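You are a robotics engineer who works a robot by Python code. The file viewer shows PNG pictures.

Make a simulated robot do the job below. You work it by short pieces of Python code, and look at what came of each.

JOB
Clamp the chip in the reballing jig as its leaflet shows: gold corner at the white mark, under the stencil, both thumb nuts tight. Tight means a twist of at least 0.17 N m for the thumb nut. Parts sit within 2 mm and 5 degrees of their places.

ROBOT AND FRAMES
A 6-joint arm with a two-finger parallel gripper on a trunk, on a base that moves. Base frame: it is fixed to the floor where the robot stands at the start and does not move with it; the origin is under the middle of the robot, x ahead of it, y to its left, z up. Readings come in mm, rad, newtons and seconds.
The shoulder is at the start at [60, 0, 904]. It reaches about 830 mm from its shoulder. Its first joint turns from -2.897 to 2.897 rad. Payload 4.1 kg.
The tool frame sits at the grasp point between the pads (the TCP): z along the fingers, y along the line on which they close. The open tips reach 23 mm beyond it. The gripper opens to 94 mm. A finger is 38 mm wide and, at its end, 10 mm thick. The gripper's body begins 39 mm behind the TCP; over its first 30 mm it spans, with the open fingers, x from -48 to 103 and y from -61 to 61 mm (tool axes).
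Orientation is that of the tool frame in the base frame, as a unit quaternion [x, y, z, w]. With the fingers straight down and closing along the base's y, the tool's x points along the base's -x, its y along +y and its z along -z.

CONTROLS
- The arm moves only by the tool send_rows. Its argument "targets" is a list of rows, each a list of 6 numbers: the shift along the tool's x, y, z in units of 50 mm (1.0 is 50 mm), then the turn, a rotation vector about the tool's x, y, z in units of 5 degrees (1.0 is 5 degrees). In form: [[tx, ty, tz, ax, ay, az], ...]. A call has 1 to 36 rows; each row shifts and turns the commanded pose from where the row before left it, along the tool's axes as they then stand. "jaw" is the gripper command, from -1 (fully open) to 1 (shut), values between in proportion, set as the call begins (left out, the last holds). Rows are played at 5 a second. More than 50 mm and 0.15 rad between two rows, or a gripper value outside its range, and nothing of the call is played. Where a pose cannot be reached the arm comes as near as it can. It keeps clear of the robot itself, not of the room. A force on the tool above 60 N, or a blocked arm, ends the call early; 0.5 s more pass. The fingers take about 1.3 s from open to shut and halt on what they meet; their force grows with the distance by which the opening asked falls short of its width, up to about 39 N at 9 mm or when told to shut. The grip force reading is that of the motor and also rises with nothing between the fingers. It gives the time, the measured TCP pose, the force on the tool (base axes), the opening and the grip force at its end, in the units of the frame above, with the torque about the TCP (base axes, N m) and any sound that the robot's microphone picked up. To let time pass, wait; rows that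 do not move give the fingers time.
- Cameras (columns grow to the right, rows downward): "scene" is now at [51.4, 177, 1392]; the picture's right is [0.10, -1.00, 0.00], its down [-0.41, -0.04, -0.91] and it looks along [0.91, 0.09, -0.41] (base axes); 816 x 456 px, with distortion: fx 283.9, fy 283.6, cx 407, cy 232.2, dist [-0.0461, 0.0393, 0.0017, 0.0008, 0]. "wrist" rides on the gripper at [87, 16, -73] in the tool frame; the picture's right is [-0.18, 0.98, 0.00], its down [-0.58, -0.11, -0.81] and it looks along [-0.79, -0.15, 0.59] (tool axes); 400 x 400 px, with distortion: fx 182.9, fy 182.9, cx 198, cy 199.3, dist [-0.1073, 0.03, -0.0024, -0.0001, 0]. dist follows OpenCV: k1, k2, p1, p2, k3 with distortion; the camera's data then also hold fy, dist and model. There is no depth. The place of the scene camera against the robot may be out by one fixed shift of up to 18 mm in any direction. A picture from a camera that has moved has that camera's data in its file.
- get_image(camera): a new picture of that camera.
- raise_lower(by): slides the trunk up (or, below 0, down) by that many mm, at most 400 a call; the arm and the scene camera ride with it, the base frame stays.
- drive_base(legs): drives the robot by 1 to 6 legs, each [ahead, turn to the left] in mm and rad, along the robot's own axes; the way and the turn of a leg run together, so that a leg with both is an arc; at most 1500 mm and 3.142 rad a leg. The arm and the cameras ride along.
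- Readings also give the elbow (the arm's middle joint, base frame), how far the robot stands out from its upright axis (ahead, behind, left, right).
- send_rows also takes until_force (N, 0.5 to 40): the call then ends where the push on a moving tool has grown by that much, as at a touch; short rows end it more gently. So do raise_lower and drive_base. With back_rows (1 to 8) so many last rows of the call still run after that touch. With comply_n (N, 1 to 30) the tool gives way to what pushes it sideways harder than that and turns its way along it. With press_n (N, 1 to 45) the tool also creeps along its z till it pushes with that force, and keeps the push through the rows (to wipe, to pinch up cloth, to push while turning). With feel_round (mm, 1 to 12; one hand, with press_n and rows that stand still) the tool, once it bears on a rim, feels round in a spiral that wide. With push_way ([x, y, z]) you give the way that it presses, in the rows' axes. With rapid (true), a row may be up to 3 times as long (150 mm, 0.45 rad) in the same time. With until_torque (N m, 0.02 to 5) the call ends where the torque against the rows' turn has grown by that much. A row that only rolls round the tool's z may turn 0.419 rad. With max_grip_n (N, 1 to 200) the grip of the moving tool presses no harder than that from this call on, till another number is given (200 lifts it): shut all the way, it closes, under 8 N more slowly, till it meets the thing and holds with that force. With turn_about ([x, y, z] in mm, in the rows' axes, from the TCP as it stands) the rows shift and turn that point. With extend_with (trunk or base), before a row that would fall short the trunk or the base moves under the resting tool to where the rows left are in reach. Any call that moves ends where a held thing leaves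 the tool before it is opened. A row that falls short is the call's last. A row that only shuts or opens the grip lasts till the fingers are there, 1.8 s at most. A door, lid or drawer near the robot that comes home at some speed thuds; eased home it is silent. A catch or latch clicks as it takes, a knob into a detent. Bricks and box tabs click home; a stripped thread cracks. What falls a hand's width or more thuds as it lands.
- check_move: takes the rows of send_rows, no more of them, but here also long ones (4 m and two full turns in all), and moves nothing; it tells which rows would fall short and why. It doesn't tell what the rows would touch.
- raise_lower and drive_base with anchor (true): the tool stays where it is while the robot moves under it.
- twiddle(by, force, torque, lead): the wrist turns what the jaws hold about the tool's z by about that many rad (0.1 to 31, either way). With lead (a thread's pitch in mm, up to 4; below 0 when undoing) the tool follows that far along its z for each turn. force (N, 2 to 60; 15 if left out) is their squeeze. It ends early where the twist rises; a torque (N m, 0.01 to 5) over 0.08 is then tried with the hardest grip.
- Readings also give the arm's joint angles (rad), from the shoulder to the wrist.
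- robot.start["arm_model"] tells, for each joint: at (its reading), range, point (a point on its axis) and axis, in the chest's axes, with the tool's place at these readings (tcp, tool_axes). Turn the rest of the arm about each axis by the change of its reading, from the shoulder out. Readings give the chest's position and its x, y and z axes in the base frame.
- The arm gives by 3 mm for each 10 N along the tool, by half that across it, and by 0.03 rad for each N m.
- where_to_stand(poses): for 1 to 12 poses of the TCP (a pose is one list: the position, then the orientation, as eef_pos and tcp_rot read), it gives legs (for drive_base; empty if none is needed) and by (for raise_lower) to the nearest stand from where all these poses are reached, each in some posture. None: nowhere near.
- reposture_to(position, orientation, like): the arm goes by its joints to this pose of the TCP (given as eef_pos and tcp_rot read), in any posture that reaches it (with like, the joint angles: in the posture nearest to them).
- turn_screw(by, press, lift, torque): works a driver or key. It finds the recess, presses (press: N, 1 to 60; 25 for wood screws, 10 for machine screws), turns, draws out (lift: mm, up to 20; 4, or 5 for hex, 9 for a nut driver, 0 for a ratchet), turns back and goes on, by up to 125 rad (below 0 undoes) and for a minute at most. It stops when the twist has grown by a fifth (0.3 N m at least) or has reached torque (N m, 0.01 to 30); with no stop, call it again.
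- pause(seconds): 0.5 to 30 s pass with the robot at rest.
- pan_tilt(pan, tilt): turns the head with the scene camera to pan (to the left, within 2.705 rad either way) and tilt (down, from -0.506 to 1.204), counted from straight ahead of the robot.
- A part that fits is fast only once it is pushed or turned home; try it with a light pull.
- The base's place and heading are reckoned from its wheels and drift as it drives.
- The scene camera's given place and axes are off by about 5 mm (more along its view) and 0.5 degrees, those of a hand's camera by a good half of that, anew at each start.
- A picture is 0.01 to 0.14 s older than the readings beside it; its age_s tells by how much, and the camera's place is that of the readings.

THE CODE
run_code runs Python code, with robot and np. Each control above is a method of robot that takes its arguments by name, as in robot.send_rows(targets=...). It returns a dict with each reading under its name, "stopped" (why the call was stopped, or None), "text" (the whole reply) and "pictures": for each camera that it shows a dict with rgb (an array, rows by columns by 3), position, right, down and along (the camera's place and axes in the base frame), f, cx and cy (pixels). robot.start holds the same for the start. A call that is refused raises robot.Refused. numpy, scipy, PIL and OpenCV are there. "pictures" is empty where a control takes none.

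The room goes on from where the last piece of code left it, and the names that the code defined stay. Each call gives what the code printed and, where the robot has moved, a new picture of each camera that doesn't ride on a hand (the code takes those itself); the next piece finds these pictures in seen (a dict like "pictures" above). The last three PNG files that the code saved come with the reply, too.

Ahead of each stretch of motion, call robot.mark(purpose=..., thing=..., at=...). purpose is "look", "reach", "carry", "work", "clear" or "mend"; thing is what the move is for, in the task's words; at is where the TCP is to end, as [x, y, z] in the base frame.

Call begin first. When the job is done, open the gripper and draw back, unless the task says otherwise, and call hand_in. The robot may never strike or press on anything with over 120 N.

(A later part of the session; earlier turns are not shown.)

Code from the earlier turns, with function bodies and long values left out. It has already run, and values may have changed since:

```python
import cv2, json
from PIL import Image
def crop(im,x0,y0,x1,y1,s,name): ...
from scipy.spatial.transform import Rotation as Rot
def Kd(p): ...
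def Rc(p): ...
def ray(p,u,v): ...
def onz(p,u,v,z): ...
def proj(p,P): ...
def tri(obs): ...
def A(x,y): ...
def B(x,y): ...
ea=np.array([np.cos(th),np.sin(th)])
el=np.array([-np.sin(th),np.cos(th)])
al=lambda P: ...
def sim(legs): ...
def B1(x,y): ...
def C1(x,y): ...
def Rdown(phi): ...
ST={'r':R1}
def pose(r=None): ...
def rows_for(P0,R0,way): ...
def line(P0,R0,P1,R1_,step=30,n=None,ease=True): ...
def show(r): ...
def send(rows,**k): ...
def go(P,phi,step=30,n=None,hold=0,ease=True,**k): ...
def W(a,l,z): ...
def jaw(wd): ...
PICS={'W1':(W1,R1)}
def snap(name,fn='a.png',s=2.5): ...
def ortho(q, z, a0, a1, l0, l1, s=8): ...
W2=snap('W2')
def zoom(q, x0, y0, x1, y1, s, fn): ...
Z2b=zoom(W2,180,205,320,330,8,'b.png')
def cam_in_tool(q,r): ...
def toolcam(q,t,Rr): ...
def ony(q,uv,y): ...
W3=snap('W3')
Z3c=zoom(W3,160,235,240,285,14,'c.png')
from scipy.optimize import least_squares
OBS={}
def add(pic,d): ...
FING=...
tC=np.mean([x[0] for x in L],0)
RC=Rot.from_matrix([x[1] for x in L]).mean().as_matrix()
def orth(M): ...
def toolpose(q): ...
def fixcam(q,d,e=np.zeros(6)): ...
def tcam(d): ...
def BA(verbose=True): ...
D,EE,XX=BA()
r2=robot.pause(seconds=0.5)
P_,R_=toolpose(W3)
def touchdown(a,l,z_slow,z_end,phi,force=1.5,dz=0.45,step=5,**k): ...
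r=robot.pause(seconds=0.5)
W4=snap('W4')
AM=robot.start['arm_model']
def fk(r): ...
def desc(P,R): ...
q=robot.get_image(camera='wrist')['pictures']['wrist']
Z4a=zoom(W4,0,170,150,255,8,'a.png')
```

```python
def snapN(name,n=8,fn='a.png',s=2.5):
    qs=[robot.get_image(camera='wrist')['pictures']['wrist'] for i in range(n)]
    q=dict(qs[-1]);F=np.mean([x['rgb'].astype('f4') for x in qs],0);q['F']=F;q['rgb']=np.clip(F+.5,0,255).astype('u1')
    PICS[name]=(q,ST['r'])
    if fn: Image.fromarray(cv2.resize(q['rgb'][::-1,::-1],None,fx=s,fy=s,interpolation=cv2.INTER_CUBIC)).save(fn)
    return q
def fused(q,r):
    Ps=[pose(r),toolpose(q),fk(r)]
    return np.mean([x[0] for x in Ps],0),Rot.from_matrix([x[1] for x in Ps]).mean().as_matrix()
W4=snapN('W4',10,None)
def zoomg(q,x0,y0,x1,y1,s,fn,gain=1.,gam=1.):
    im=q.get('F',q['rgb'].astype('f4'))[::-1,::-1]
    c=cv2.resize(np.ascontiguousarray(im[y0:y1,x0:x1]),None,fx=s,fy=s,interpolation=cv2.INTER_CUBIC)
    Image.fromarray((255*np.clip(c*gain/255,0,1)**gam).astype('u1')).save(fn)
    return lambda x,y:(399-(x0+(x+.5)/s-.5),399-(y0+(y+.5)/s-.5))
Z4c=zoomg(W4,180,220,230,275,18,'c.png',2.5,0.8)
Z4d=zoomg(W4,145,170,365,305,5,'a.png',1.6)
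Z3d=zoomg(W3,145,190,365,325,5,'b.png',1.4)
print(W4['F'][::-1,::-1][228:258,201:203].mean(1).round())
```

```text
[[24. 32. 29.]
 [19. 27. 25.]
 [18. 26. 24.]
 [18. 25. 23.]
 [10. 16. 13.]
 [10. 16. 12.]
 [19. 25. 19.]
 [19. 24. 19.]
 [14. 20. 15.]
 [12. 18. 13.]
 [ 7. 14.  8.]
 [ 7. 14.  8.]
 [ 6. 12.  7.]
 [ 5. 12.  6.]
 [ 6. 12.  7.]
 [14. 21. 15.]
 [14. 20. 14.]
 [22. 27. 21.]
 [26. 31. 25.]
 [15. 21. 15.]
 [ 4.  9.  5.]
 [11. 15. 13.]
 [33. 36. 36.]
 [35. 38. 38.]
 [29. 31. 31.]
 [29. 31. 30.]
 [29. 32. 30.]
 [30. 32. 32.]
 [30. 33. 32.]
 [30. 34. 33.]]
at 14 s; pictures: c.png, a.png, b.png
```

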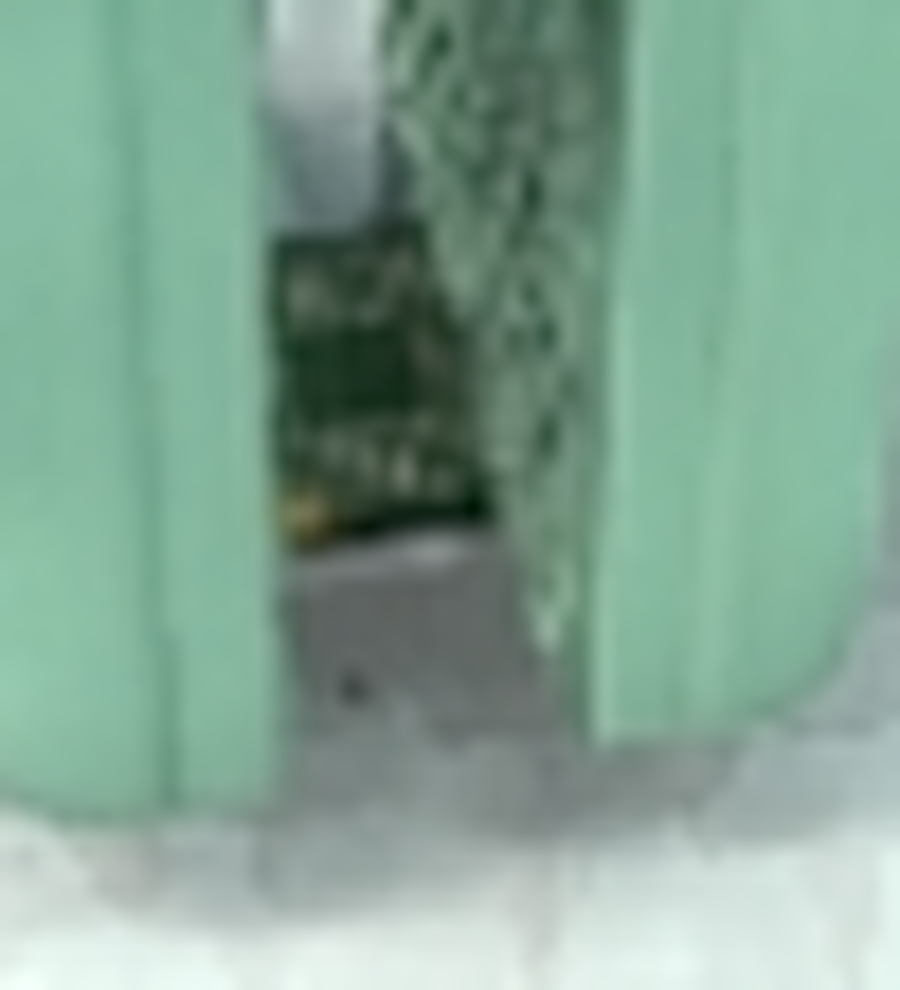

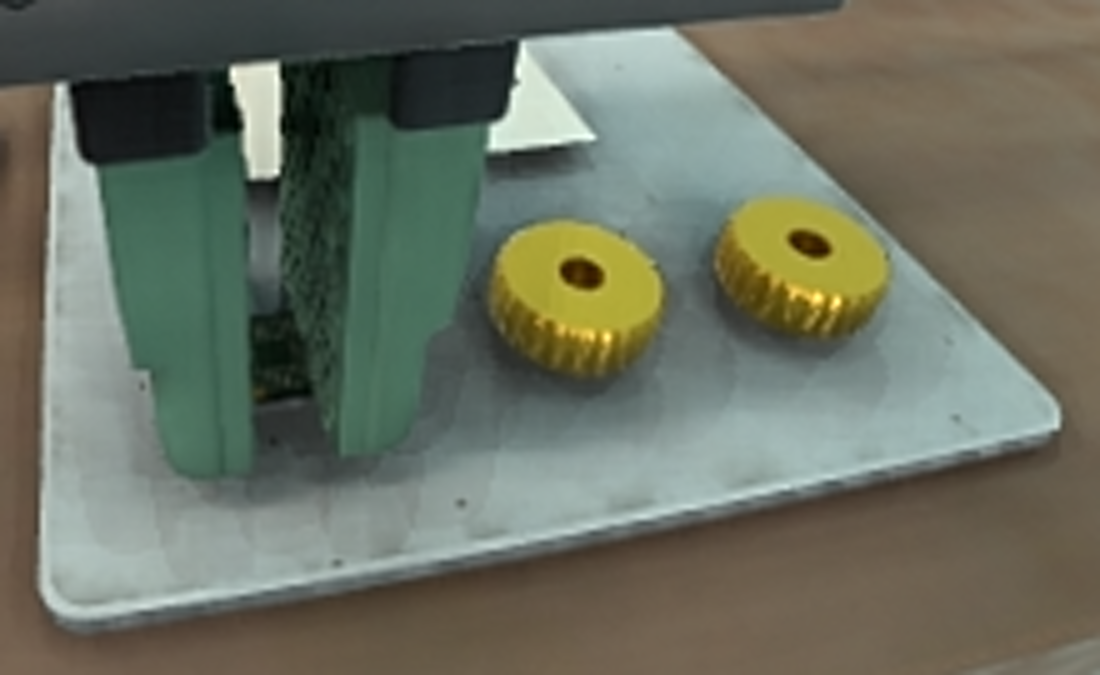

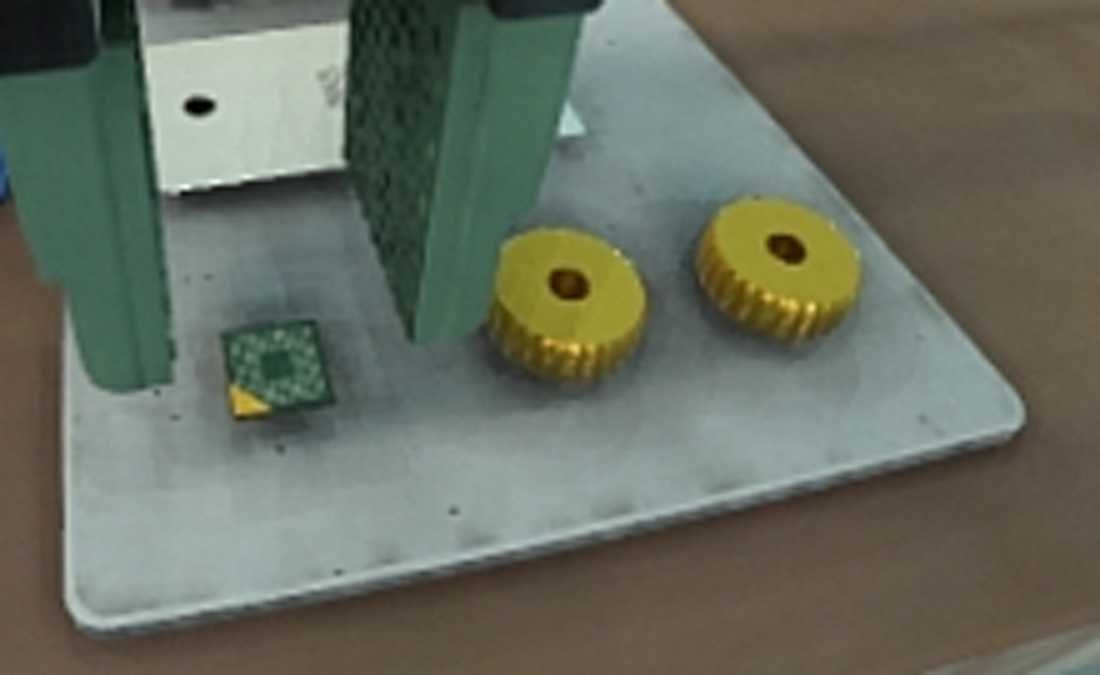

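```python
def gray(q): return q.get('F',q['rgb'].astype('f4')).mean(2)
def blob(q,uv,rad=2.2,sign=-1,ch=None,thr=0.25):
    g=gray(q) if ch is None else q.get('F',q['rgb'].astype('f4'))@np.array(ch,'f4')
    u,v=uv
    for it in range(4):
        x0,y0=int(round(u)),int(round(v));n=int(np.ceil(rad))+2
        Y,X=np.mgrid[y0-n:y0+n+1,x0-n:x0+n+1];pch=g[Y,X]*sign;d=np.hypot(X-u,Y-v)
        bg=np.median(pch[(d>rad)&(d<rad+2)]);w_=(pch-bg)*(d<=rad);w_=np.clip(w_-thr*w_.max(),0,None)
        u,v=(w_*X).sum()/w_.sum(),(w_*Y).sum()/w_.sum()
    return (u,v)
add('W4',{'nutL':Z4d(581,273),'nutR':Z4d(809,243),'stFR':Z4d(597,139),'wtri':blob(W4,Z4a(322,330),5.5,1),'wdot':blob(W4,Z4a(408,265),4.5,1),'earR':Z4a(1056,243),'studLtop':Z4a(152,106),'jigFRb':Z4a(917,477),'jigFLb':Z4a(33,580),
  'sp3':blob(W4,Z4d(274,441)),'sp6':blob(W4,Z4d(461,503)),'sp7':blob(W4,Z4d(336,563)),'sp8':blob(W4,Z4d(956,417)),'sp1':blob(W4,Z4d(143,385),1.6),'sp9':blob(W4,Z4d(619,66))})
add('W3',{'sp3':blob(W3,Z3d(280,448)),'sp6':blob(W3,Z3d(454,511)),'sp7':blob(W3,Z3d(337,571)),'sp8':blob(W3,Z3d(923,419)),'sp1':Z3c(231,467),'sp9':blob(W3,Z3d(611,42)),'wtri':blob(W3,OBS['wtri']['W3'],5.5,1),'wdot':blob(W3,OBS['wdot']['W3'],4.5,1)})
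add('W2',{'wtri':blob(W2,OBS['wtri']['W2'],4.5,1),'wdot':blob(W2,OBS['wdot']['W2'],3.5,1),'sp3':Z2b(345,920)})
del OBS['sp3']['W2']
def basepose(k):
    return fused(*PICS[k])
def fixcam(k,d,e=np.zeros(6)):
    if k not in BP: BP[k]=basepose(k)
    P,R=BP[k];R=Rot.from_rotvec(e[3:]).as_matrix()@R;P=P+e[:3]
    o=toolcam(PICS[k][0],P+R@(tC+d[:3]),R@Rot.from_rotvec(d[3:6]).as_matrix()@RC);o['P']=P;o['R']=R;return o
BP={}
EXTRA=[]
def BA(verbose=True,names=None):
    names=[n for n in OBS if len(OBS[n])>1];pn=sorted({k for n in names for k in OBS[n]})
    X0=np.array([tri([(fixcam(k,D),*uv) for k,uv in OBS[n].items()])[0] for n in names])
    def un(x): return x[:8],x[8:8+6*len(pn)].reshape(-1,6),x[8+6*len(pn):].reshape(-1,3)
    IDX={k:[i for i,n in enumerate(names) if k in OBS[n]] for k in pn};UV={k:np.array([OBS[names[i]][k] for i in IDX[k]]) for k in pn}
    SG={k:np.array([[0.5 if names[i][:3] in('jig','stF','stB','stu','ear') else 0.22]*2 for i in IDX[k]]) for k in pn}
    def f(x):
        d,E,X=un(x);res=[d[:3]/3,d[3:6]/0.005,[(d[6]-18.7)/0.5,(d[7]-1)/0.5],(E[:,:3]/0.4).ravel(),(E[:,3:]/0.0013).ravel()]
        Xd=dict(zip(names,X));cs={}
        for j,k in enumerate(pn):
            c=cs[k]=fixcam(k,d,E[j]);res.append(((proj(c,X[IDX[k]])-UV[k])/SG[k]).ravel())
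        for g in EXTRA: res.append(np.atleast_1d(g(Xd,cs)))
        c=tcam(d)
        res.append(((proj(c,[[sx*d[6],sy*(w_/2+d[7]),23] for uv,sx,sy,w_ in FING])-np.array([x_[0] for x_ in FING]))/0.25).ravel())
        return np.concatenate(res)
    x0=np.r_[D,np.zeros(6*len(pn)),X0.ravel()]
    s=least_squares(f,x0,loss='soft_l1',x_scale='jac');d,E,X=un(s.x)
    cov=np.linalg.inv(s.jac.T@s.jac);sd=np.sqrt(np.diag(cov))
    CAM={k:fixcam(k,d,E[j]) for j,k in enumerate(pn)}
    if verbose:
        print('d',np.round(d,4).tolist(),'sd',np.round(sd[:8],4).tolist(),'rms',np.sqrt(np.mean(s.fun**2)))
        for j,k in enumerate(pn): print(k,E[j,:3],E[j,3:]*1000,desc(CAM[k]['P'],CAM[k]['R']))
        for i,n in enumerate(names): print(n,al(X[i]),'z %.2f'%X[i,2],'sd',sd[8+6*len(pn)+3*i:][:3],'maxres %.2f'%max(np.abs(proj(CAM[k],X[i])[0]-uv).max() for k,uv in OBS[n].items()))
    return d,CAM,dict(zip(names,X))
EXTRA=[lambda X,c:[(X[n][2]-X['sp6'][2])/0.05 for n in X if n[:2]=='sp' and n!='sp6'],
 lambda X,c:[(X['nutL'][2]-X['nutR'][2])/0.1,(X['studLtop'][2]-X['studRtop'][2])/0.2,(X['jigFRb'][2]-X['jigFLb'][2])/0.2]+[(X[n][2]-X['stL'][2])/0.15 for n in('stR','stFL','stFR','stBL')],
 lambda X,c:[(np.linalg.norm(X['stL']-X['stR'])-64)/0.15]]
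D,CAM,XX=BA()
```

```text
d [-0.9614, -1.3968, -0.9974, 0.0037, -0.0013, 0.0003, 18.6944, 1.011] sd [0.4224, 0.3102, 0.4504, 0.0019, 0.0022, 0.002, 0.1248, 0.1435] rms 0.6405108653725677
W1 [-0.07  0.17 -0.07] [0.31 0.17 0.38] [ 543.77 -640.48] z 1204.73 phi 0.5734 tilt [ 1.8 -0.7]
W2 [ 0.24 -0.37  0.33] [-0.27 -0.14  0.35] [ 574.79 -544.63] z 1000.07 phi 0.7090 tilt [ 1.5 -3.1]
W3 [0.07 0.45 0.13] [-0.01  0.08 -0.17] [ 575.06 -570.89] z 904.52 phi 0.7177 tilt [-4.5  5.3]
W4 [-0.24 -0.21 -0.48] [ 0.07 -0.33 -0.59] [ 570.32 -570.31] z 884.76 phi 0.7179 tilt [ 1.5 -2.2]
chip [ 570.58 -570.78] z 860.98 sd [0.63 0.51 1.06] maxres 0.14
nutL [ 571.27 -617.47] z 866.79 sd [0.62 0.43 0.8 ] maxres 0.15
nutR [ 569.7  -656.41] z 866.79 sd [0.71 0.46 0.8 ] maxres 0.15
stL [ 633.84 -567.42] z 860.74 sd [0.69 0.59 0.83] maxres 0.15
stR [ 633.05 -631.44] z 860.75 sd [0.67 0.58 0.83] maxres 0.07
rdL [ 701.39 -573.58] z 867.98 sd [1.13 0.94 1.56] maxres 0.07
studLtop [ 637.78 -427.57] z 886.87 sd [0.61 1.18 0.92] maxres 0.23
studRtop [ 636.51 -491.64] z 886.87 sd [0.7  0.94 0.93] maxres 0.21
wdot [ 628.37 -450.25] z 869.26 sd [0.56 0.88 0.88] maxres 0.13
wtri [ 617.97 -445.84] z 869.12 sd [0.54 0.85 0.87] maxres 0.14
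earR [ 635.97 -517.47] z 856.86 sd [1.02 1.43 1.46] maxres 0.26
stFL [ 610.4  -558.15] z 860.73 sd [0.73 0.78 0.84] maxres 0.57
stFR [ 610.1  -641.35] z 860.72 sd [0.94 0.57 0.84] maxres 0.47
stBL [ 656.98 -557.54] z 860.74 sd [0.91 0.92 0.84] maxres 0.24
sp2 [ 569.66 -554.62] z 853.18 sd [0.59 0.55 0.98] maxres 0.24
sp4 [ 595.91 -563.49] z 853.18 sd [0.68 0.58 0.98] maxres 0.09
sp5 [ 596.25 -559.84] z 853.18 sd [0.67 0.59 0.98] maxres 0.09
gold [ 564.48 -565.14] z 861.82 sd [0.71 0.54 1.3 ] maxres 0.04
jigFRb [ 605.63 -504.09] z 849.95 sd [0.73 1.1  1.33] maxres 0.32
jigFLb [ 606.88 -413.25] z 849.96 sd [0.61 1.71 1.33] maxres 0.52
sp3 [ 562.76 -569.54] z 853.17 sd [1.14 0.76 0.98] maxres 1.36
sp6 [ 546.88 -591.41] z 853.18 sd [0.62 0.43 0.98] maxres 0.14
sp7 [ 542.16 -573.54] z 853.18 sd [0.55 0.44 0.98] maxres 0.15
sp8 [ 543.11 -668.41] z 853.18 sd [0.9  0.59 0.98] maxres 0.13
sp1 [ 574.75 -552.44] z 853.18 sd [0.6  0.59 0.98] maxres 0.14
sp9 [ 645.21 -666.84] z 853.17 sd [1.51 0.59 0.98] maxres 0.25
at 14 s; pictures: none, as the robot has not moved
```

```python
def rel(da=0,dl=0,dz=0,dphi=0,n=1,hold=0,pre=0,tilt=(0,0),**k):
    # world-aligned small shift (a,l,z), relative to the commanded pose
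    P0,R0=pose();P1=P0+np.array([*(da*ea+dl*el),dz]);R1_=Rot.from_rotvec([tilt[0],tilt[1],dphi]).as_matrix()@R0
    return send([[0.]*6]*pre+rows_for(P0,R0,line(P0,R0,P1,R1_,n=n,ease=n>2))+[[0.]*6]*hold,**k)
robot.mark(purpose='reach',thing='chip',at=[float(x) for x in W(570.5,-570.7,883.6)])
r=rel(dz=1.5)
r=rel(dz=-2.5,dl=-0.3,n=2,pre=2,hold=2,jaw=jaw(23))
W5=snapN('W5',10)
Z5=zoomg(W5,145,170,365,305,5,'b.png',1.6)
Z5c=zoomg(W5,170,220,240,275,16,'c.png',2,0.9)
print(desc(*basepose('W5')))
```

```text
t 14.7 P [804.9 -39.8 887.4] al [ 570.71 -568.98] phi 0.7175 tilt [0.0007, -0.0019] F [0.5, 0.8, -0.2] T [0.0, -0.04, 0.02] w 9.1 gf 0.0 stop None
["joints allow a turn about the tool's z of: [3.491, -2.269]"]
t 16.5 P [804.9 -42.  883.5] al [ 569.23 -570.62] phi 0.7131 tilt [0.0019, 0.0007] F [-1.2, 0.7, -0.4] T [0.02, -0.02, 0.0] w 23.0 gf 0.0 stop None
['mean force: [-0.24, -0.19, -0.26]', "joints allow a turn about the tool's z of: [3.491, -2.269]"]
[ 570.19 -570.38] z 883.55 phi 0.7135 tilt [ 0.9 -1.3]
at 17 s; pictures: scene, a.png, b.png, c.png
```

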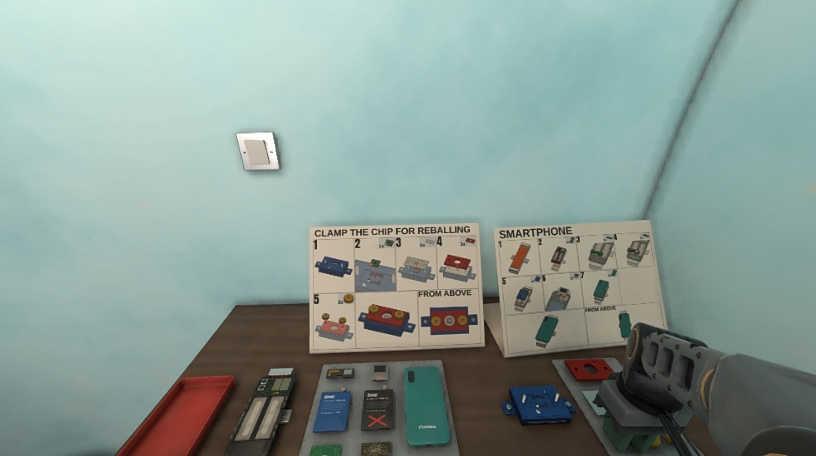

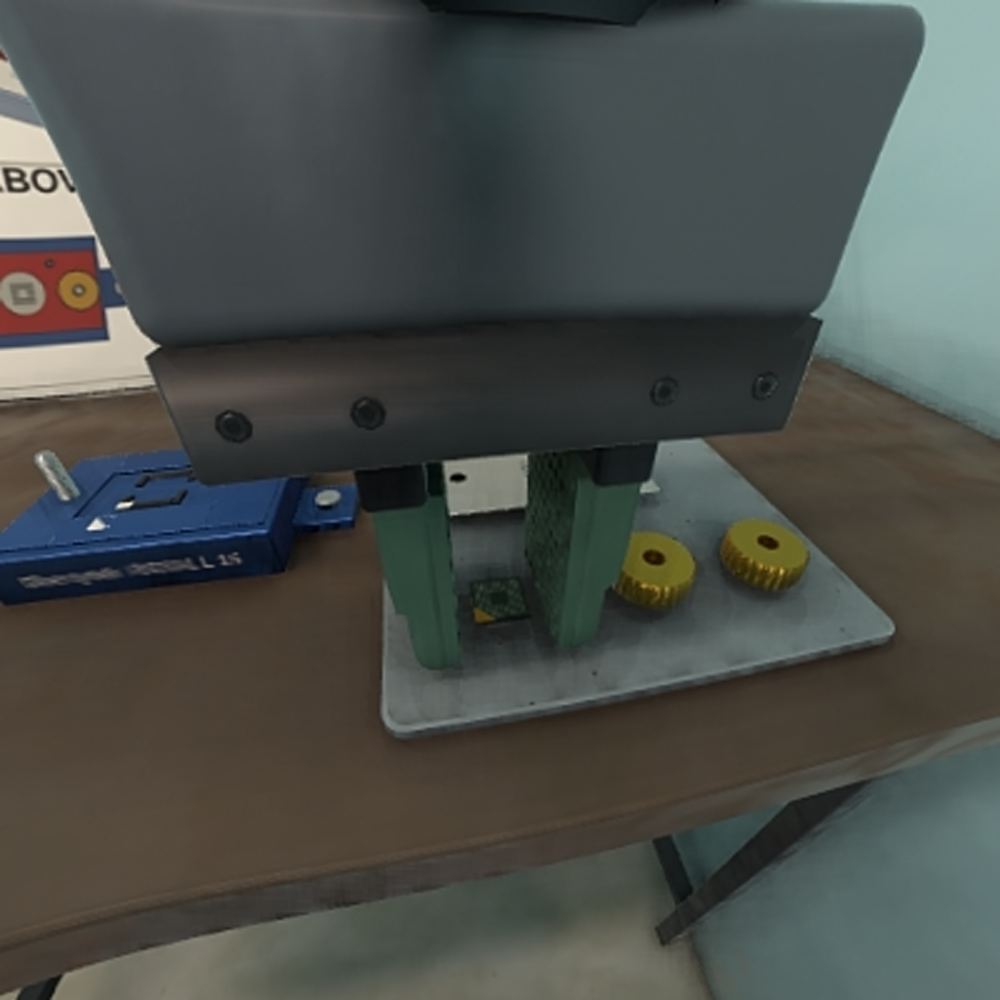

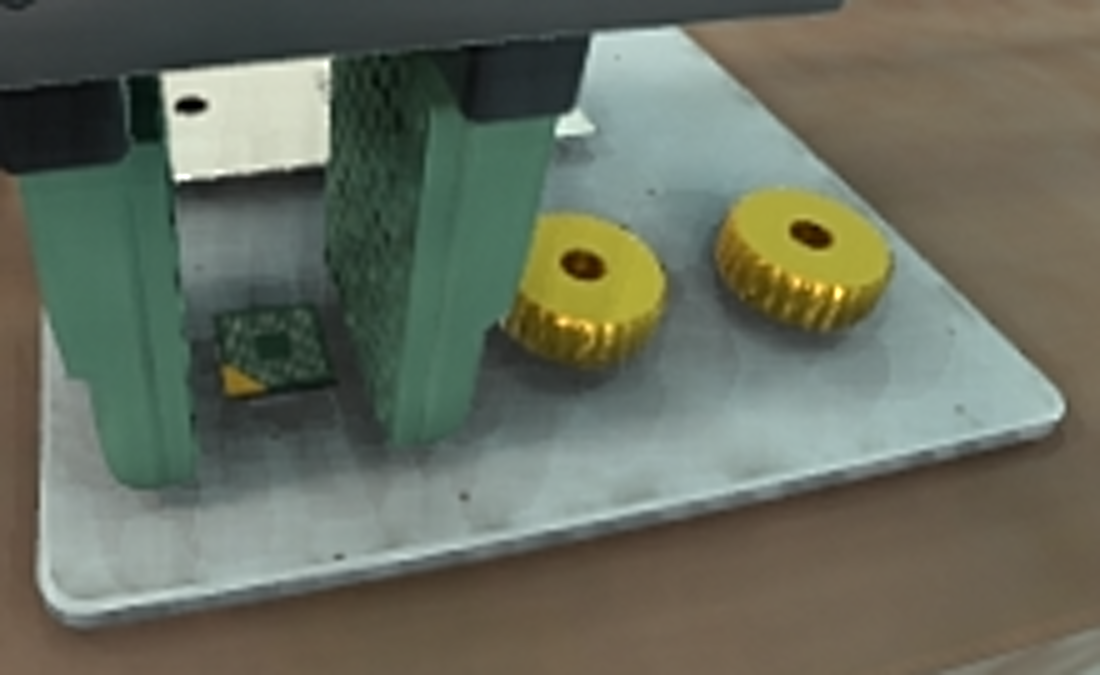

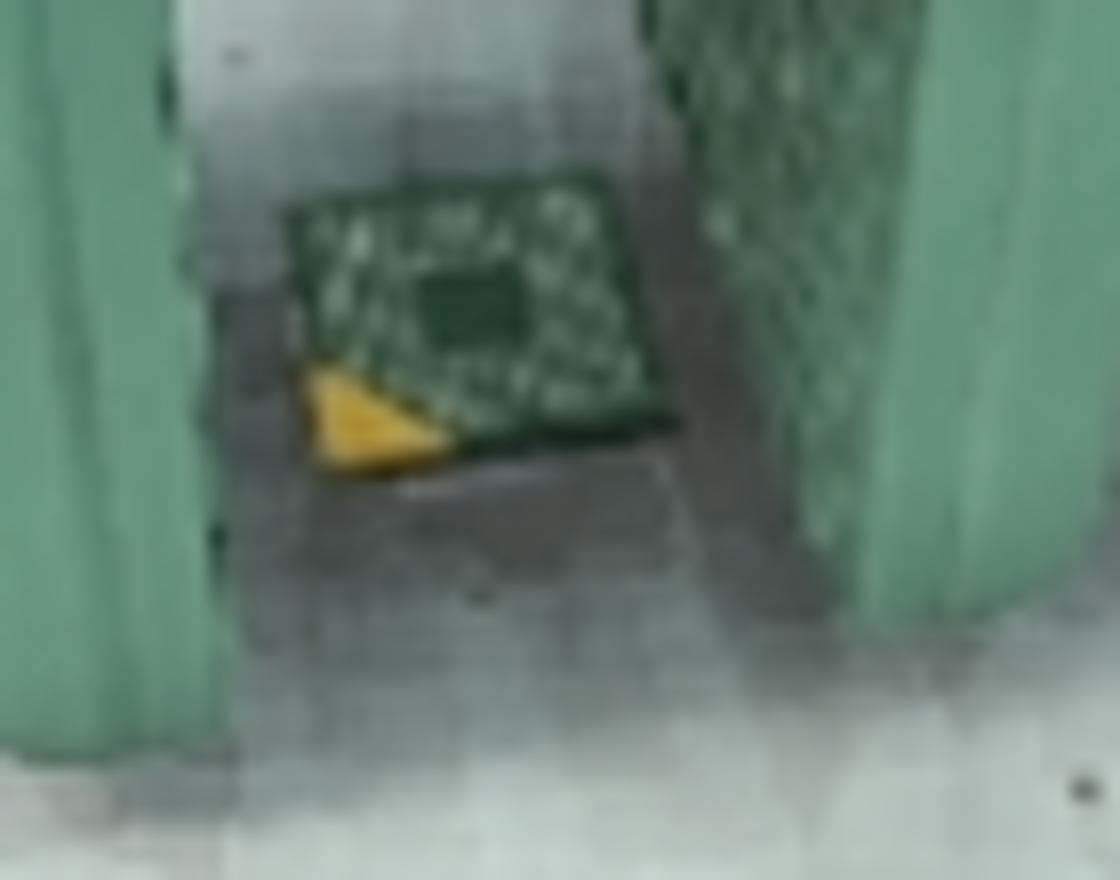

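```python
def track(qa,qb,uva,uvb0,win=9):
    ga=np.clip(gray(qa)*1.6,0,255).astype('u1');gb=np.clip(gray(qb)*1.6,0,255).astype('u1')
    gb=np.clip(gray(qb)*1.6*gray(qa)[:150].mean()/gray(qb)[:150].mean(),0,255).astype('u1')
    p1,st,err=cv2.calcOpticalFlowPyrLK(ga,gb,np.array([[uva]],'f4'),np.array([[uvb0]],'f4'),winSize=(win,win),maxLevel=0,flags=cv2.OPTFLOW_USE_INITIAL_FLOW,criteria=(3,50,1e-3))
    return tuple(float(x) for x in p1[0,0])
OBS.pop('sp3',None)
c5=fixcam('W5',D)
for n in ['nutL','nutR','wtri','wdot','earR','studLtop','jigFRb','jigFLb','sp6','sp7','sp8','sp9']:
    g=proj(c5,XX[n])[0];uv=track(W4,W5,OBS[n]['W4'],g,11 if n[:2]!='sp' else 7)
    if n[:2]=='sp': uv=blob(W5,g)
    OBS[n]['W5']=uv;print(n,np.array(uv)-g)
add('W5',{'chip':Z5c(470,307),'gold':blob(W5,Z5c(370,425),5.5,1,(1,0,-1)),'stL':blob(W5,Z5(190,105),4.5),'sp4':blob(W5,Z5c(234,56))})
OBS['gold']['W3']=blob(W3,OBS['gold']['W3'],5.5,1,(1,0,-1));OBS['gold']['W2']=blob(W2,OBS['gold']['W2'],4,1,(1,0,-1))
FING+= [(Z5c(222,745),1,1,23.0),(Z5c(857,633),1,-1,23.0),(Z4c(280,815),1,1,9.1),(Z4c(592,745),1,-1,9.1)]
D,CAM,XX=BA()
c=CAM['W5'];print('chip in tool',c['R'].T@(XX['chip']-c['P']))
```

```text
nutL [-0.2   0.13]
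nutR [-0.12  0.25]
wtri [0.29 0.43]
wdot [0.16 0.34]
earR [0.06 0.4 ]
studLtop [0.49 0.14]
jigFRb [-0.23 -0.14]
jigFLb [ 9.03 -0.01]
sp6 [-0.42  0.12]
sp7 [-0.21 -0.06]
sp8 [-0.38  0.18]
sp9 [-0.07  0.71]
d [-1.0092, -1.2268, -1.1079, 0.0042, -0.0008, 0.0013, 18.7418, 1.0434] sd [0.3723, 0.2873, 0.3863, 0.0018, 0.0021, 0.0021, 0.1179, 0.1026] rms 1.190158753209288
W1 [-0.07  0.21 -0.07] [0.39 0.15 0.58] [ 543.79 -640.45] z 1204.73 phi 0.5736 tilt [ 1.8 -0.7]
W2 [ 0.3  -0.43  0.36] [-0.27 -0.17  0.57] [ 574.8  -544.72] z 1000.10 phi 0.7093 tilt [ 1.5 -3.1]
W3 [0.05 0.34 0.27] [ 0.35 -0.07 -0.06] [ 574.97 -570.96] z 904.66 phi 0.7178 tilt [-4.4  5.6]
W4 [-0.28 -0.32 -0.34] [ 0.32 -0.24 -0.48] [ 570.21 -570.37] z 884.90 phi 0.7180 tilt [ 1.4 -2. ]
W5 [ 0.    0.1  -0.18] [-0.75  0.15 -0.59] [ 570.26 -570.3 ] z 883.37 phi 0.7129 tilt [ 0.8 -2.1]
chip [ 570.46 -570.83] z 861.20 sd [0.54 0.42 0.82] maxres 0.15
nutL [ 571.13 -617.48] z 866.98 sd [0.56 0.35 0.68] maxres 0.15
nutR [ 569.56 -656.43] z 866.98 sd [0.65 0.38 0.68] maxres 0.16
stL [ 633.66 -567.52] z 860.98 sd [0.61 0.51 0.69] maxres 0.15
stR [ 632.82 -631.53] z 860.99 sd [0.59 0.51 0.7 ] maxres 0.06
rdL [ 701.19 -573.75] z 868.14 sd [1.1  0.89 1.52] maxres 0.07
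studLtop [ 637.66 -427.74] z 887.08 sd [0.55 1.12 0.79] maxres 0.22
studRtop [ 636.41 -491.77] z 887.07 sd [0.64 0.86 0.8 ] maxres 0.19
wdot [ 628.23 -450.47] z 869.55 sd [0.5  0.8  0.73] maxres 0.14
wtri [ 617.79 -446.09] z 869.50 sd [0.48 0.77 0.73] maxres 0.17
earR [ 635.76 -517.6 ] z 857.22 sd [0.95 1.34 1.29] maxres 0.23
stFL [ 610.26 -558.23] z 860.97 sd [0.67 0.71 0.7 ] maxres 0.55
stFR [ 609.89 -641.39] z 860.96 sd [0.86 0.5  0.7 ] maxres 0.44
stBL [ 656.77 -557.68] z 860.98 sd [0.86 0.87 0.71] maxres 0.24
sp2 [ 569.28 -554.65] z 853.91 sd [0.5  0.47 0.82] maxres 0.27
sp4 [ 595.53 -563.58] z 853.91 sd [0.6  0.5  0.82] maxres 0.18
sp5 [ 595.78 -559.87] z 853.90 sd [0.6  0.51 0.82] maxres 0.16
gold [ 564.8  -565.14] z 861.41 sd [0.58 0.45 0.95] maxres 0.16
jigFRb [ 605.49 -504.24] z 850.10 sd [0.66 1.07 1.21] maxres 0.32
jigFLb [ 606.9  -413.09] z 850.12 sd [0.55 1.7  1.21] maxres 8.27
sp6 [ 546.48 -591.26] z 853.91 sd [0.53 0.35 0.82] maxres 0.10
sp7 [ 541.77 -573.42] z 853.91 sd [0.47 0.36 0.82] maxres 0.16
sp8 [ 542.67 -667.93] z 853.91 sd [0.79 0.49 0.82] maxres 0.08
sp1 [ 574.26 -552.48] z 853.91 sd [0.53 0.51 0.82] maxres 0.15
sp9 [ 644.73 -666.62] z 853.91 sd [1.3  0.5  0.82] maxres 0.50
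chip in tool [-0.23 -0.48 22.17]
at 17 s; pictures: none, as the robot has not moved
```

```python
del OBS['jigFLb']['W5']
r=send([[0.]*6]*3,jaw=1.0,max_grip_n=6)
W6=snapN('W6',10)
Z6c=zoomg(W6,170,220,240,275,16,'c.png',2.3,0.9)
```

```text
t 18.7 P [804.8 -42.  883.4] al [ 569.16 -570.55] phi 0.7131 tilt [0.0019, 0.0007] F [-0.1, 0.0, 0.5] T [-0.03, 0.01, 0.01] w 14.4 gf 7.5 stop None
['mean force: [0.01, 0.25, 0.05]', "joints allow a turn about the tool's z of: [3.491, -2.269]"]
at 19 s; pictures: scene, a.png, c.png
```

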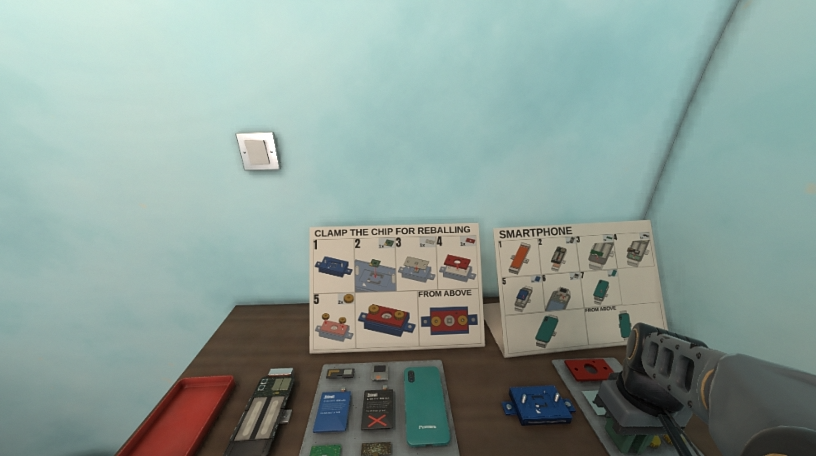

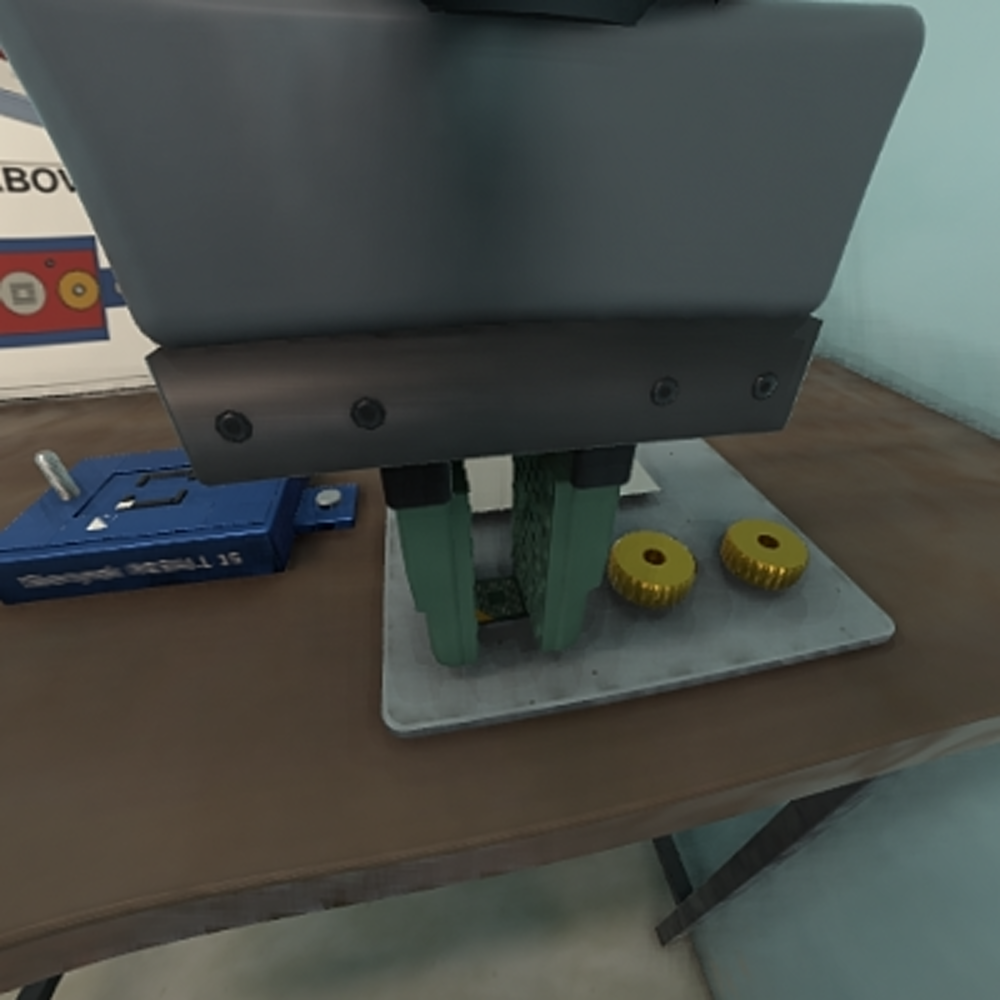

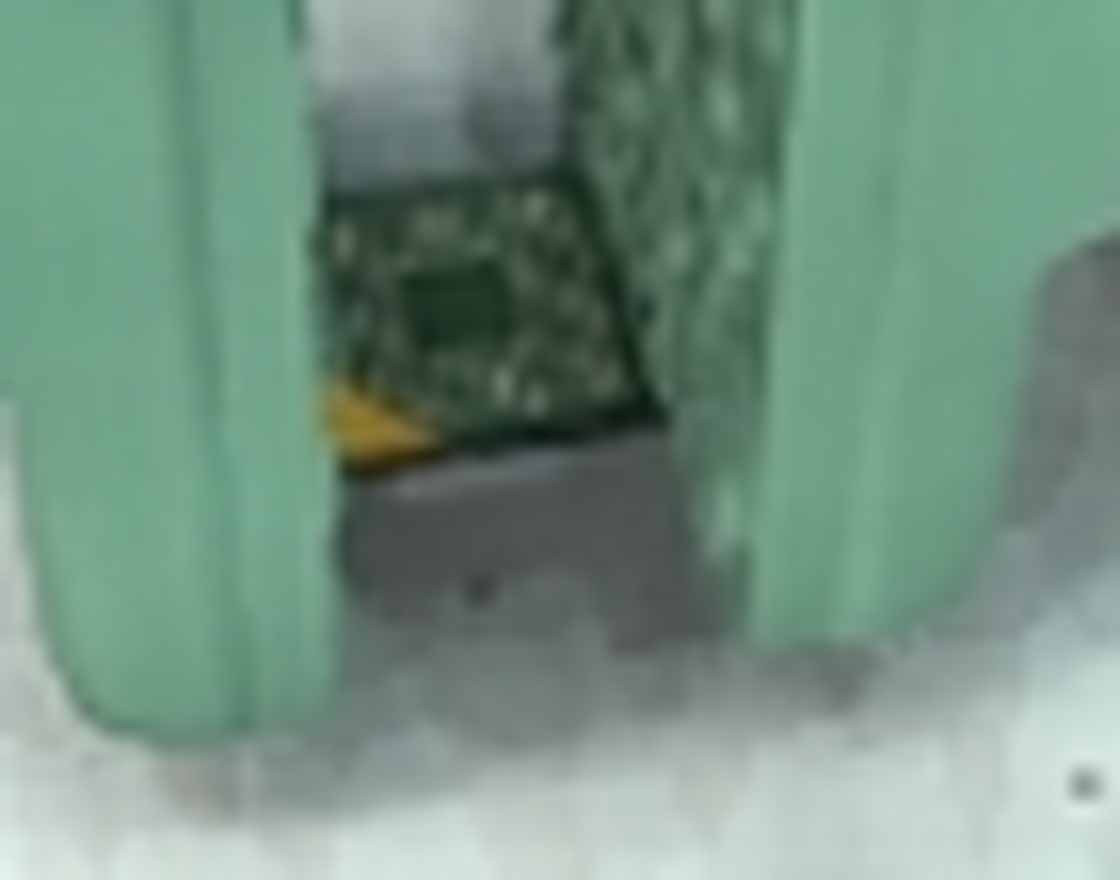

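```python
def bez(ctrl,n,R0,R1_):
    ctrl=[np.array(c,float) for c in ctrl];rv=Rot.from_matrix(R0.T@R1_).as_rotvec();out=[]
    for i in range(1,n+1):
        t=i/n;t=0.35*t+0.65*(3*t*t-2*t**3);c=ctrl
        while len(c)>1: c=[c[j]*(1-t)+c[j+1]*t for j in range(len(c)-1)]
        out.append((c[0],R0@Rot.from_rotvec(rv*t).as_matrix()))
    return out
def arc(Pn,phi,mids,n,start=None,hold=2,**k):
    P0,R0=start or pose();way=bez([P0]+[m if m is not None else P0 for m in mids]+[Pn],n,R0,Rdown(phi))
    return send(rows_for(P0,R0,way)+[[0.]*6]*hold,**k)
P0,R0=CAM['W5']['P'],CAM['W5']['R']
robot.mark(purpose='carry',thing='chip',at=[float(x) for x in W(637,-459.8,892.5)])
r=arc(W(637,-459.8,938),0.715,[P0+[0,0,55],W(620,-490,945)],10,start=(P0,R0))
W7=snapN('W7',10)
Z7=zoomg(W7,130,215,290,325,7,'b.png',1.5)
Z7c=zoomg(W7,170,220,240,305,12,'c.png',1.6,0.9)
print(desc(*basepose('W7')))
```

```text
t 21.2 P [779.8  85.2 939.5] al [ 635.85 -459.39] phi 0.7131 tilt [0.0019, 0.0007] F [-0.4, -0.2, 0.0] T [0.01, 0.0, 0.03] w 14.5 gf 8.6 stop None
['mean force: [-0.02, 0.17, 0.01]', "joints allow a turn about the tool's z of: [3.142, -2.618]"]
[ 636.5  -458.89] z 938.90 phi 0.7133 tilt [ 2.1 -1.1]
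at 21 s; pictures: scene, a.png, b.png, c.png
```

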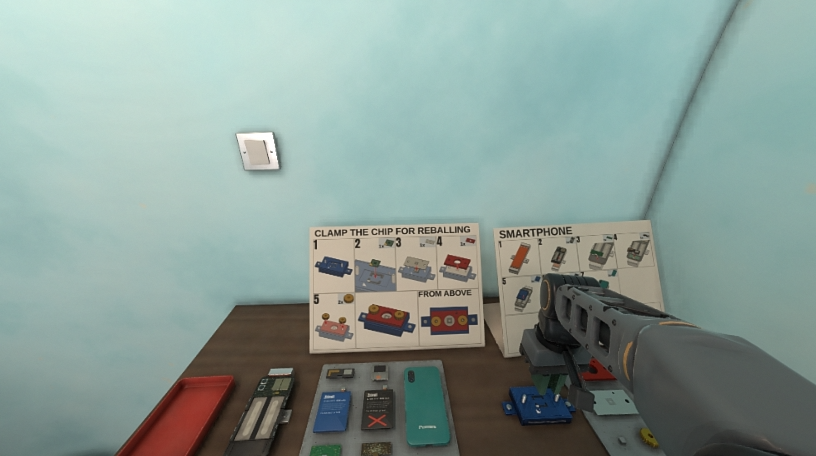

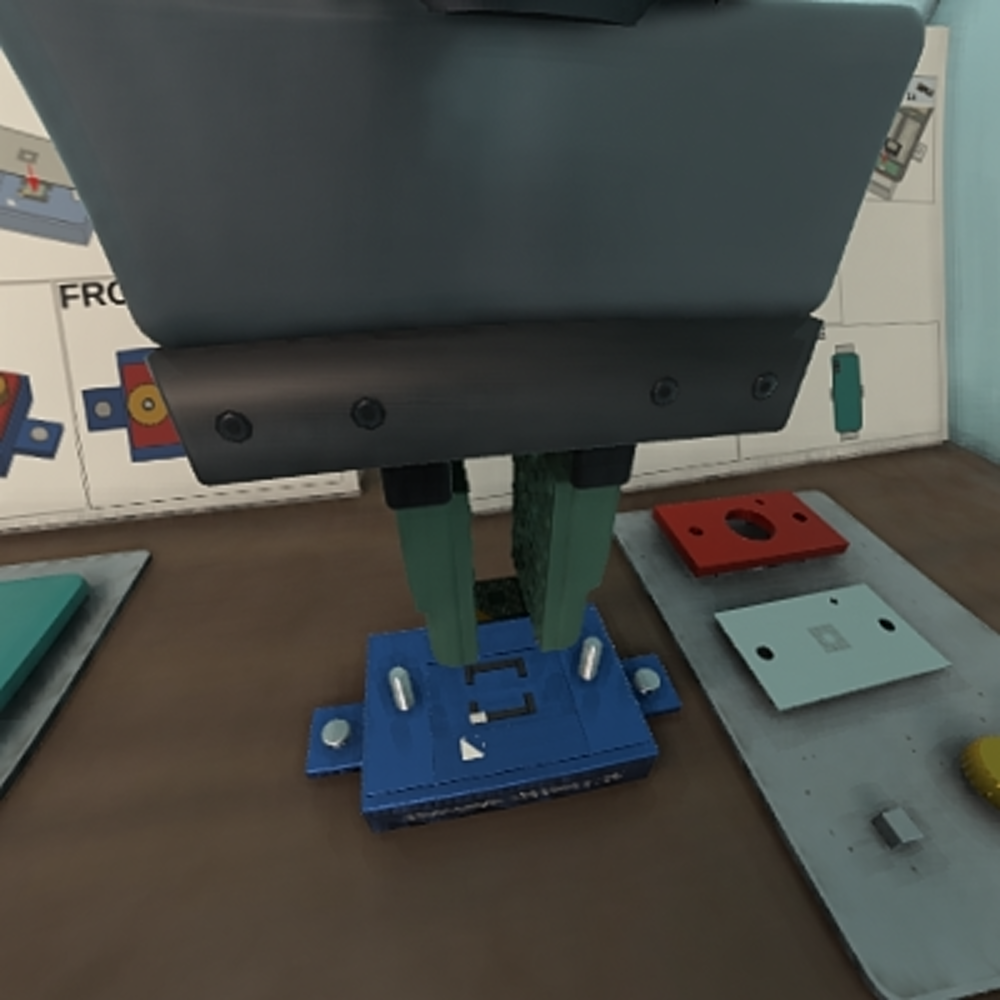

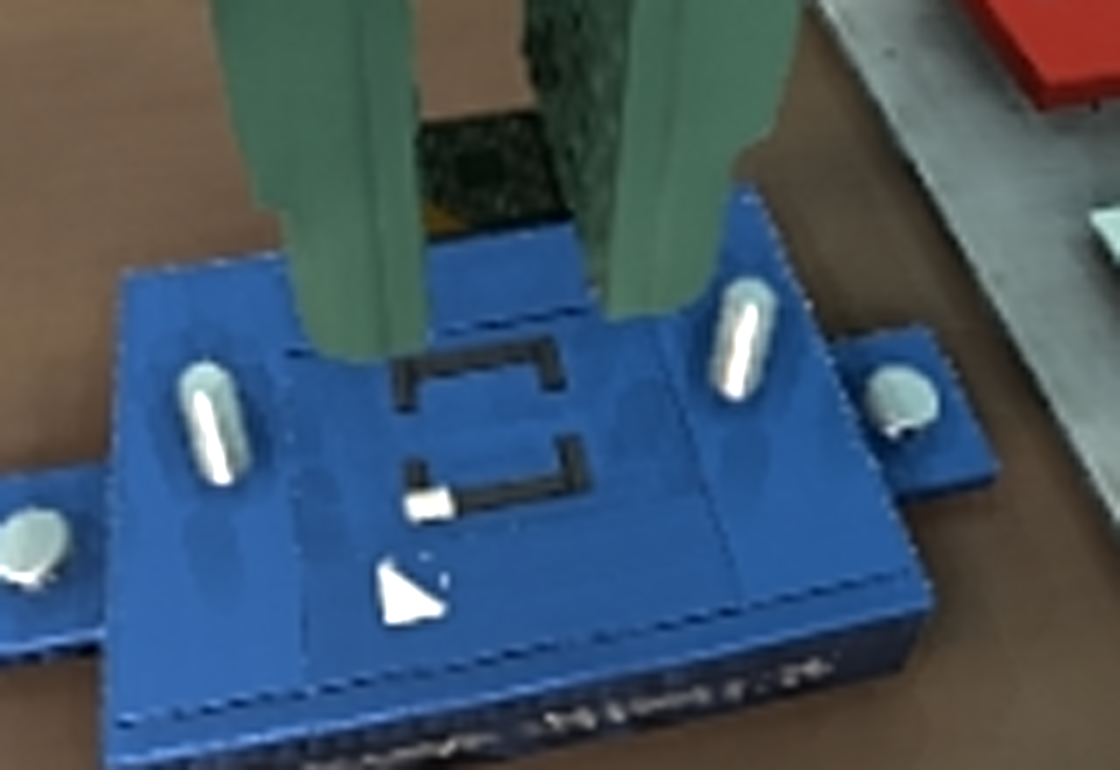

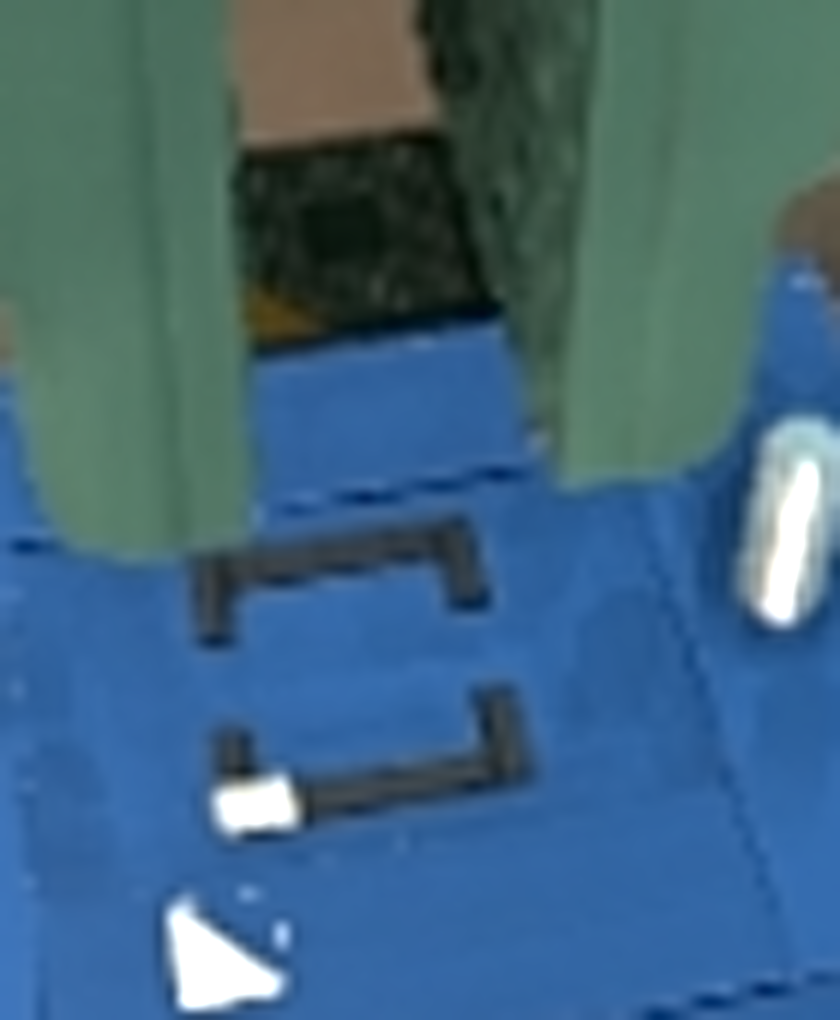

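```python
c7=fixcam('W7',D)
Z7m=zoomg(W7,240,180,400,360,6,'a.png',1.4)
def auto(k,names):
    q=PICS[k][0];c=fixcam(k,D)
    for n in names:
        g=proj(c,XX[n])[0];dist=np.linalg.norm(XX[n]-c['position']);s=183/dist
        if n=='wtri': uv=blob(q,g,4.8*s,1,(1,0,0))
        elif n=='wdot': uv=blob(q,g,4*s,1,(1,0,0))
        elif n[:2]=='sp': uv=blob(q,g)
        elif n in('stL','stR','rdL','rdR'): uv=blob(q,g,4.2*s)
        elif n in('stP','rdP'): uv=blob(q,g,2.5*s)
        elif n in('earR','earL'): uv=blob(q,g,6*s,1,(1,0,0))
        OBS.setdefault(n,{})[k]=uv;print(n,np.array(uv)-g)
auto('W7',['wtri','wdot','stL','stR','rdL','earR','sp1','sp2'])
add('W7',{'studLtop':Z7(206,383),'studRtop':Z7(750,301),'jigFRb':Z7(902,668)})
for k in('W2','W3','W4','W5'): auto(k,['wtri','wdot'])
D,CAM,XX=BA()
def orthoF(c,z,a0,a1,l0,l1,s=8,gain=1.3,fn=None,grid=None):
    o=dict(c);o['rgb']=c.get('F',c['rgb'].astype('f4'));im=np.clip(ortho(o,z,a0,a1,l0,l1,s)*gain,0,255).astype('u1')
    if grid:
        for a in np.arange(np.ceil(a0/grid)*grid,a1,grid):
            y=int((a1-a)*s);cv2.line(im,(0,y),(12,y),(255,255,0),1);cv2.putText(im,'%d'%a,(14,y+4),0,.4,(255,255,0),1)
        for l in np.arange(np.ceil(l0/grid)*grid,l1,grid):
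            x=int((l1-l)*s);cv2.line(im,(x,0),(x,12),(255,255,0),1);cv2.putText(im,'%d'%l,(x-16,24),0,.4,(255,255,0),1)
    if fn: Image.fromarray(im).save(fn)
    return im
orthoF(CAM['W7'],869.4,612,657,-490,-430,20,1.3,'b.png',5)
orthoF(CAM['W3'],869.4,612,657,-490,-430,20,1.3,'c.png',5);
```

```text
wtri [-0.2   0.07]
wdot [-0.46  0.06]
stL [-0.32  0.06]
stR [-0.15  0.12]
rdL [-0.05  0.18]
earR [-0.19  0.1 ]
sp1 [ 0.07 -0.11]
sp2 [-0.18 -0.07]
wtri [ 0.43 -0.16]
wdot [ 0.21 -0.12]
wtri [-0.22 -0.57]
wdot [-0.26 -0.5 ]
wtri [0.09 0.53]
wdot [0.04 0.55]
wtri [0.19 0.24]
wdot [-0.01  0.27]
d [-1.001, -1.2097, -1.097, 0.0043, -0.0009, 0.0014, 18.7425, 1.0432] sd [0.3677, 0.2538, 0.3853, 0.0016, 0.002, 0.0018, 0.1177, 0.1026] rms 0.5310957874525236
W1 [-0.08  0.21 -0.07] [0.37 0.14 0.65] [ 543.78 -640.44] z 1204.73 phi 0.5736 tilt [ 1.8 -0.7]
W2 [ 0.31 -0.45  0.32] [-0.35 -0.38  0.63] [ 574.8  -544.74] z 1000.06 phi 0.7093 tilt [ 1.7 -3.1]
W3 [0.08 0.33 0.27] [ 0.33 -0.18 -0.29] [ 574.98 -570.99] z 904.66 phi 0.7175 tilt [-4.2  5.6]
W4 [-0.27 -0.34 -0.31] [ 0.35 -0.32 -0.72] [ 570.21 -570.39] z 884.92 phi 0.7177 tilt [ 1.4 -2. ]
W5 [ 0.    0.06 -0.14] [-0.57  0.34 -0.53] [ 570.23 -570.33] z 883.41 phi 0.7130 tilt [ 0.6 -1.9]
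W7 [-0.02  0.06 -0.03] [-0.05  0.2   0.25] [ 636.52 -458.83] z 938.87 phi 0.7135 tilt [ 1.9 -1.1]
chip [ 570.47 -570.87] z 861.20 sd [0.51 0.37 0.76] maxres 0.15
nutL [ 571.15 -617.53] z 866.97 sd [0.53 0.32 0.63] maxres 0.14
nutR [ 569.57 -656.49] z 866.98 sd [0.61 0.36 0.63] maxres 0.15
stL [ 633.54 -567.56] z 861.13 sd [0.49 0.39 0.57] maxres 0.13
stR [ 632.83 -631.57] z 861.14 sd [0.5  0.42 0.57] maxres 0.06
rdL [ 701.26 -573.78] z 868.24 sd [0.75 0.5  0.8 ] maxres 0.09
studLtop [ 637.86 -427.63] z 886.94 sd [0.47 0.68 0.66] maxres 0.26
studRtop [ 636.47 -491.56] z 886.90 sd [0.58 0.57 0.67] maxres 0.46
wdot [ 628.08 -450.73] z 869.73 sd [0.42 0.48 0.61] maxres 0.17
wtri [ 617.74 -446.17] z 869.58 sd [0.41 0.47 0.6 ] maxres 0.18
earR [ 635.73 -517.66] z 857.30 sd [0.58 0.57 0.75] maxres 0.23
stFL [ 610.16 -558.28] z 861.12 sd [0.62 0.66 0.59] maxres 0.57
stFR [ 609.78 -641.36] z 861.11 sd [0.78 0.47 0.59] maxres 0.48
stBL [ 656.68 -557.73] z 861.13 sd [0.81 0.81 0.59] maxres 0.24
sp2 [ 569.26 -554.7 ] z 853.88 sd [0.41 0.34 0.59] maxres 0.27
sp4 [ 595.56 -563.62] z 853.88 sd [0.48 0.38 0.59] maxres 0.20
sp5 [ 595.82 -559.92] z 853.87 sd [0.49 0.4  0.59] maxres 0.15
gold [ 564.81 -565.17] z 861.42 sd [0.56 0.4  0.88] maxres 0.15
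jigFRb [ 605.2  -504.41] z 850.39 sd [0.48 0.51 0.74] maxres 0.38
jigFLb [ 606.68 -413.68] z 850.41 sd [0.48 1.02 0.76] maxres 0.54
sp6 [ 546.5 -591.3] z 853.87 sd [0.43 0.31 0.59] maxres 0.10
sp7 [ 541.79 -573.45] z 853.87 sd [0.4  0.31 0.59] maxres 0.16
sp8 [ 542.68 -668.01] z 853.88 sd [0.6  0.42 0.59] maxres 0.07
sp1 [ 574.28 -552.45] z 853.87 sd [0.42 0.35 0.59] maxres 0.23
sp9 [ 644.8  -666.72] z 853.87 sd [0.99 0.44 0.59] maxres 0.49
at 21 s; pictures: a.png, b.png, c.png
```

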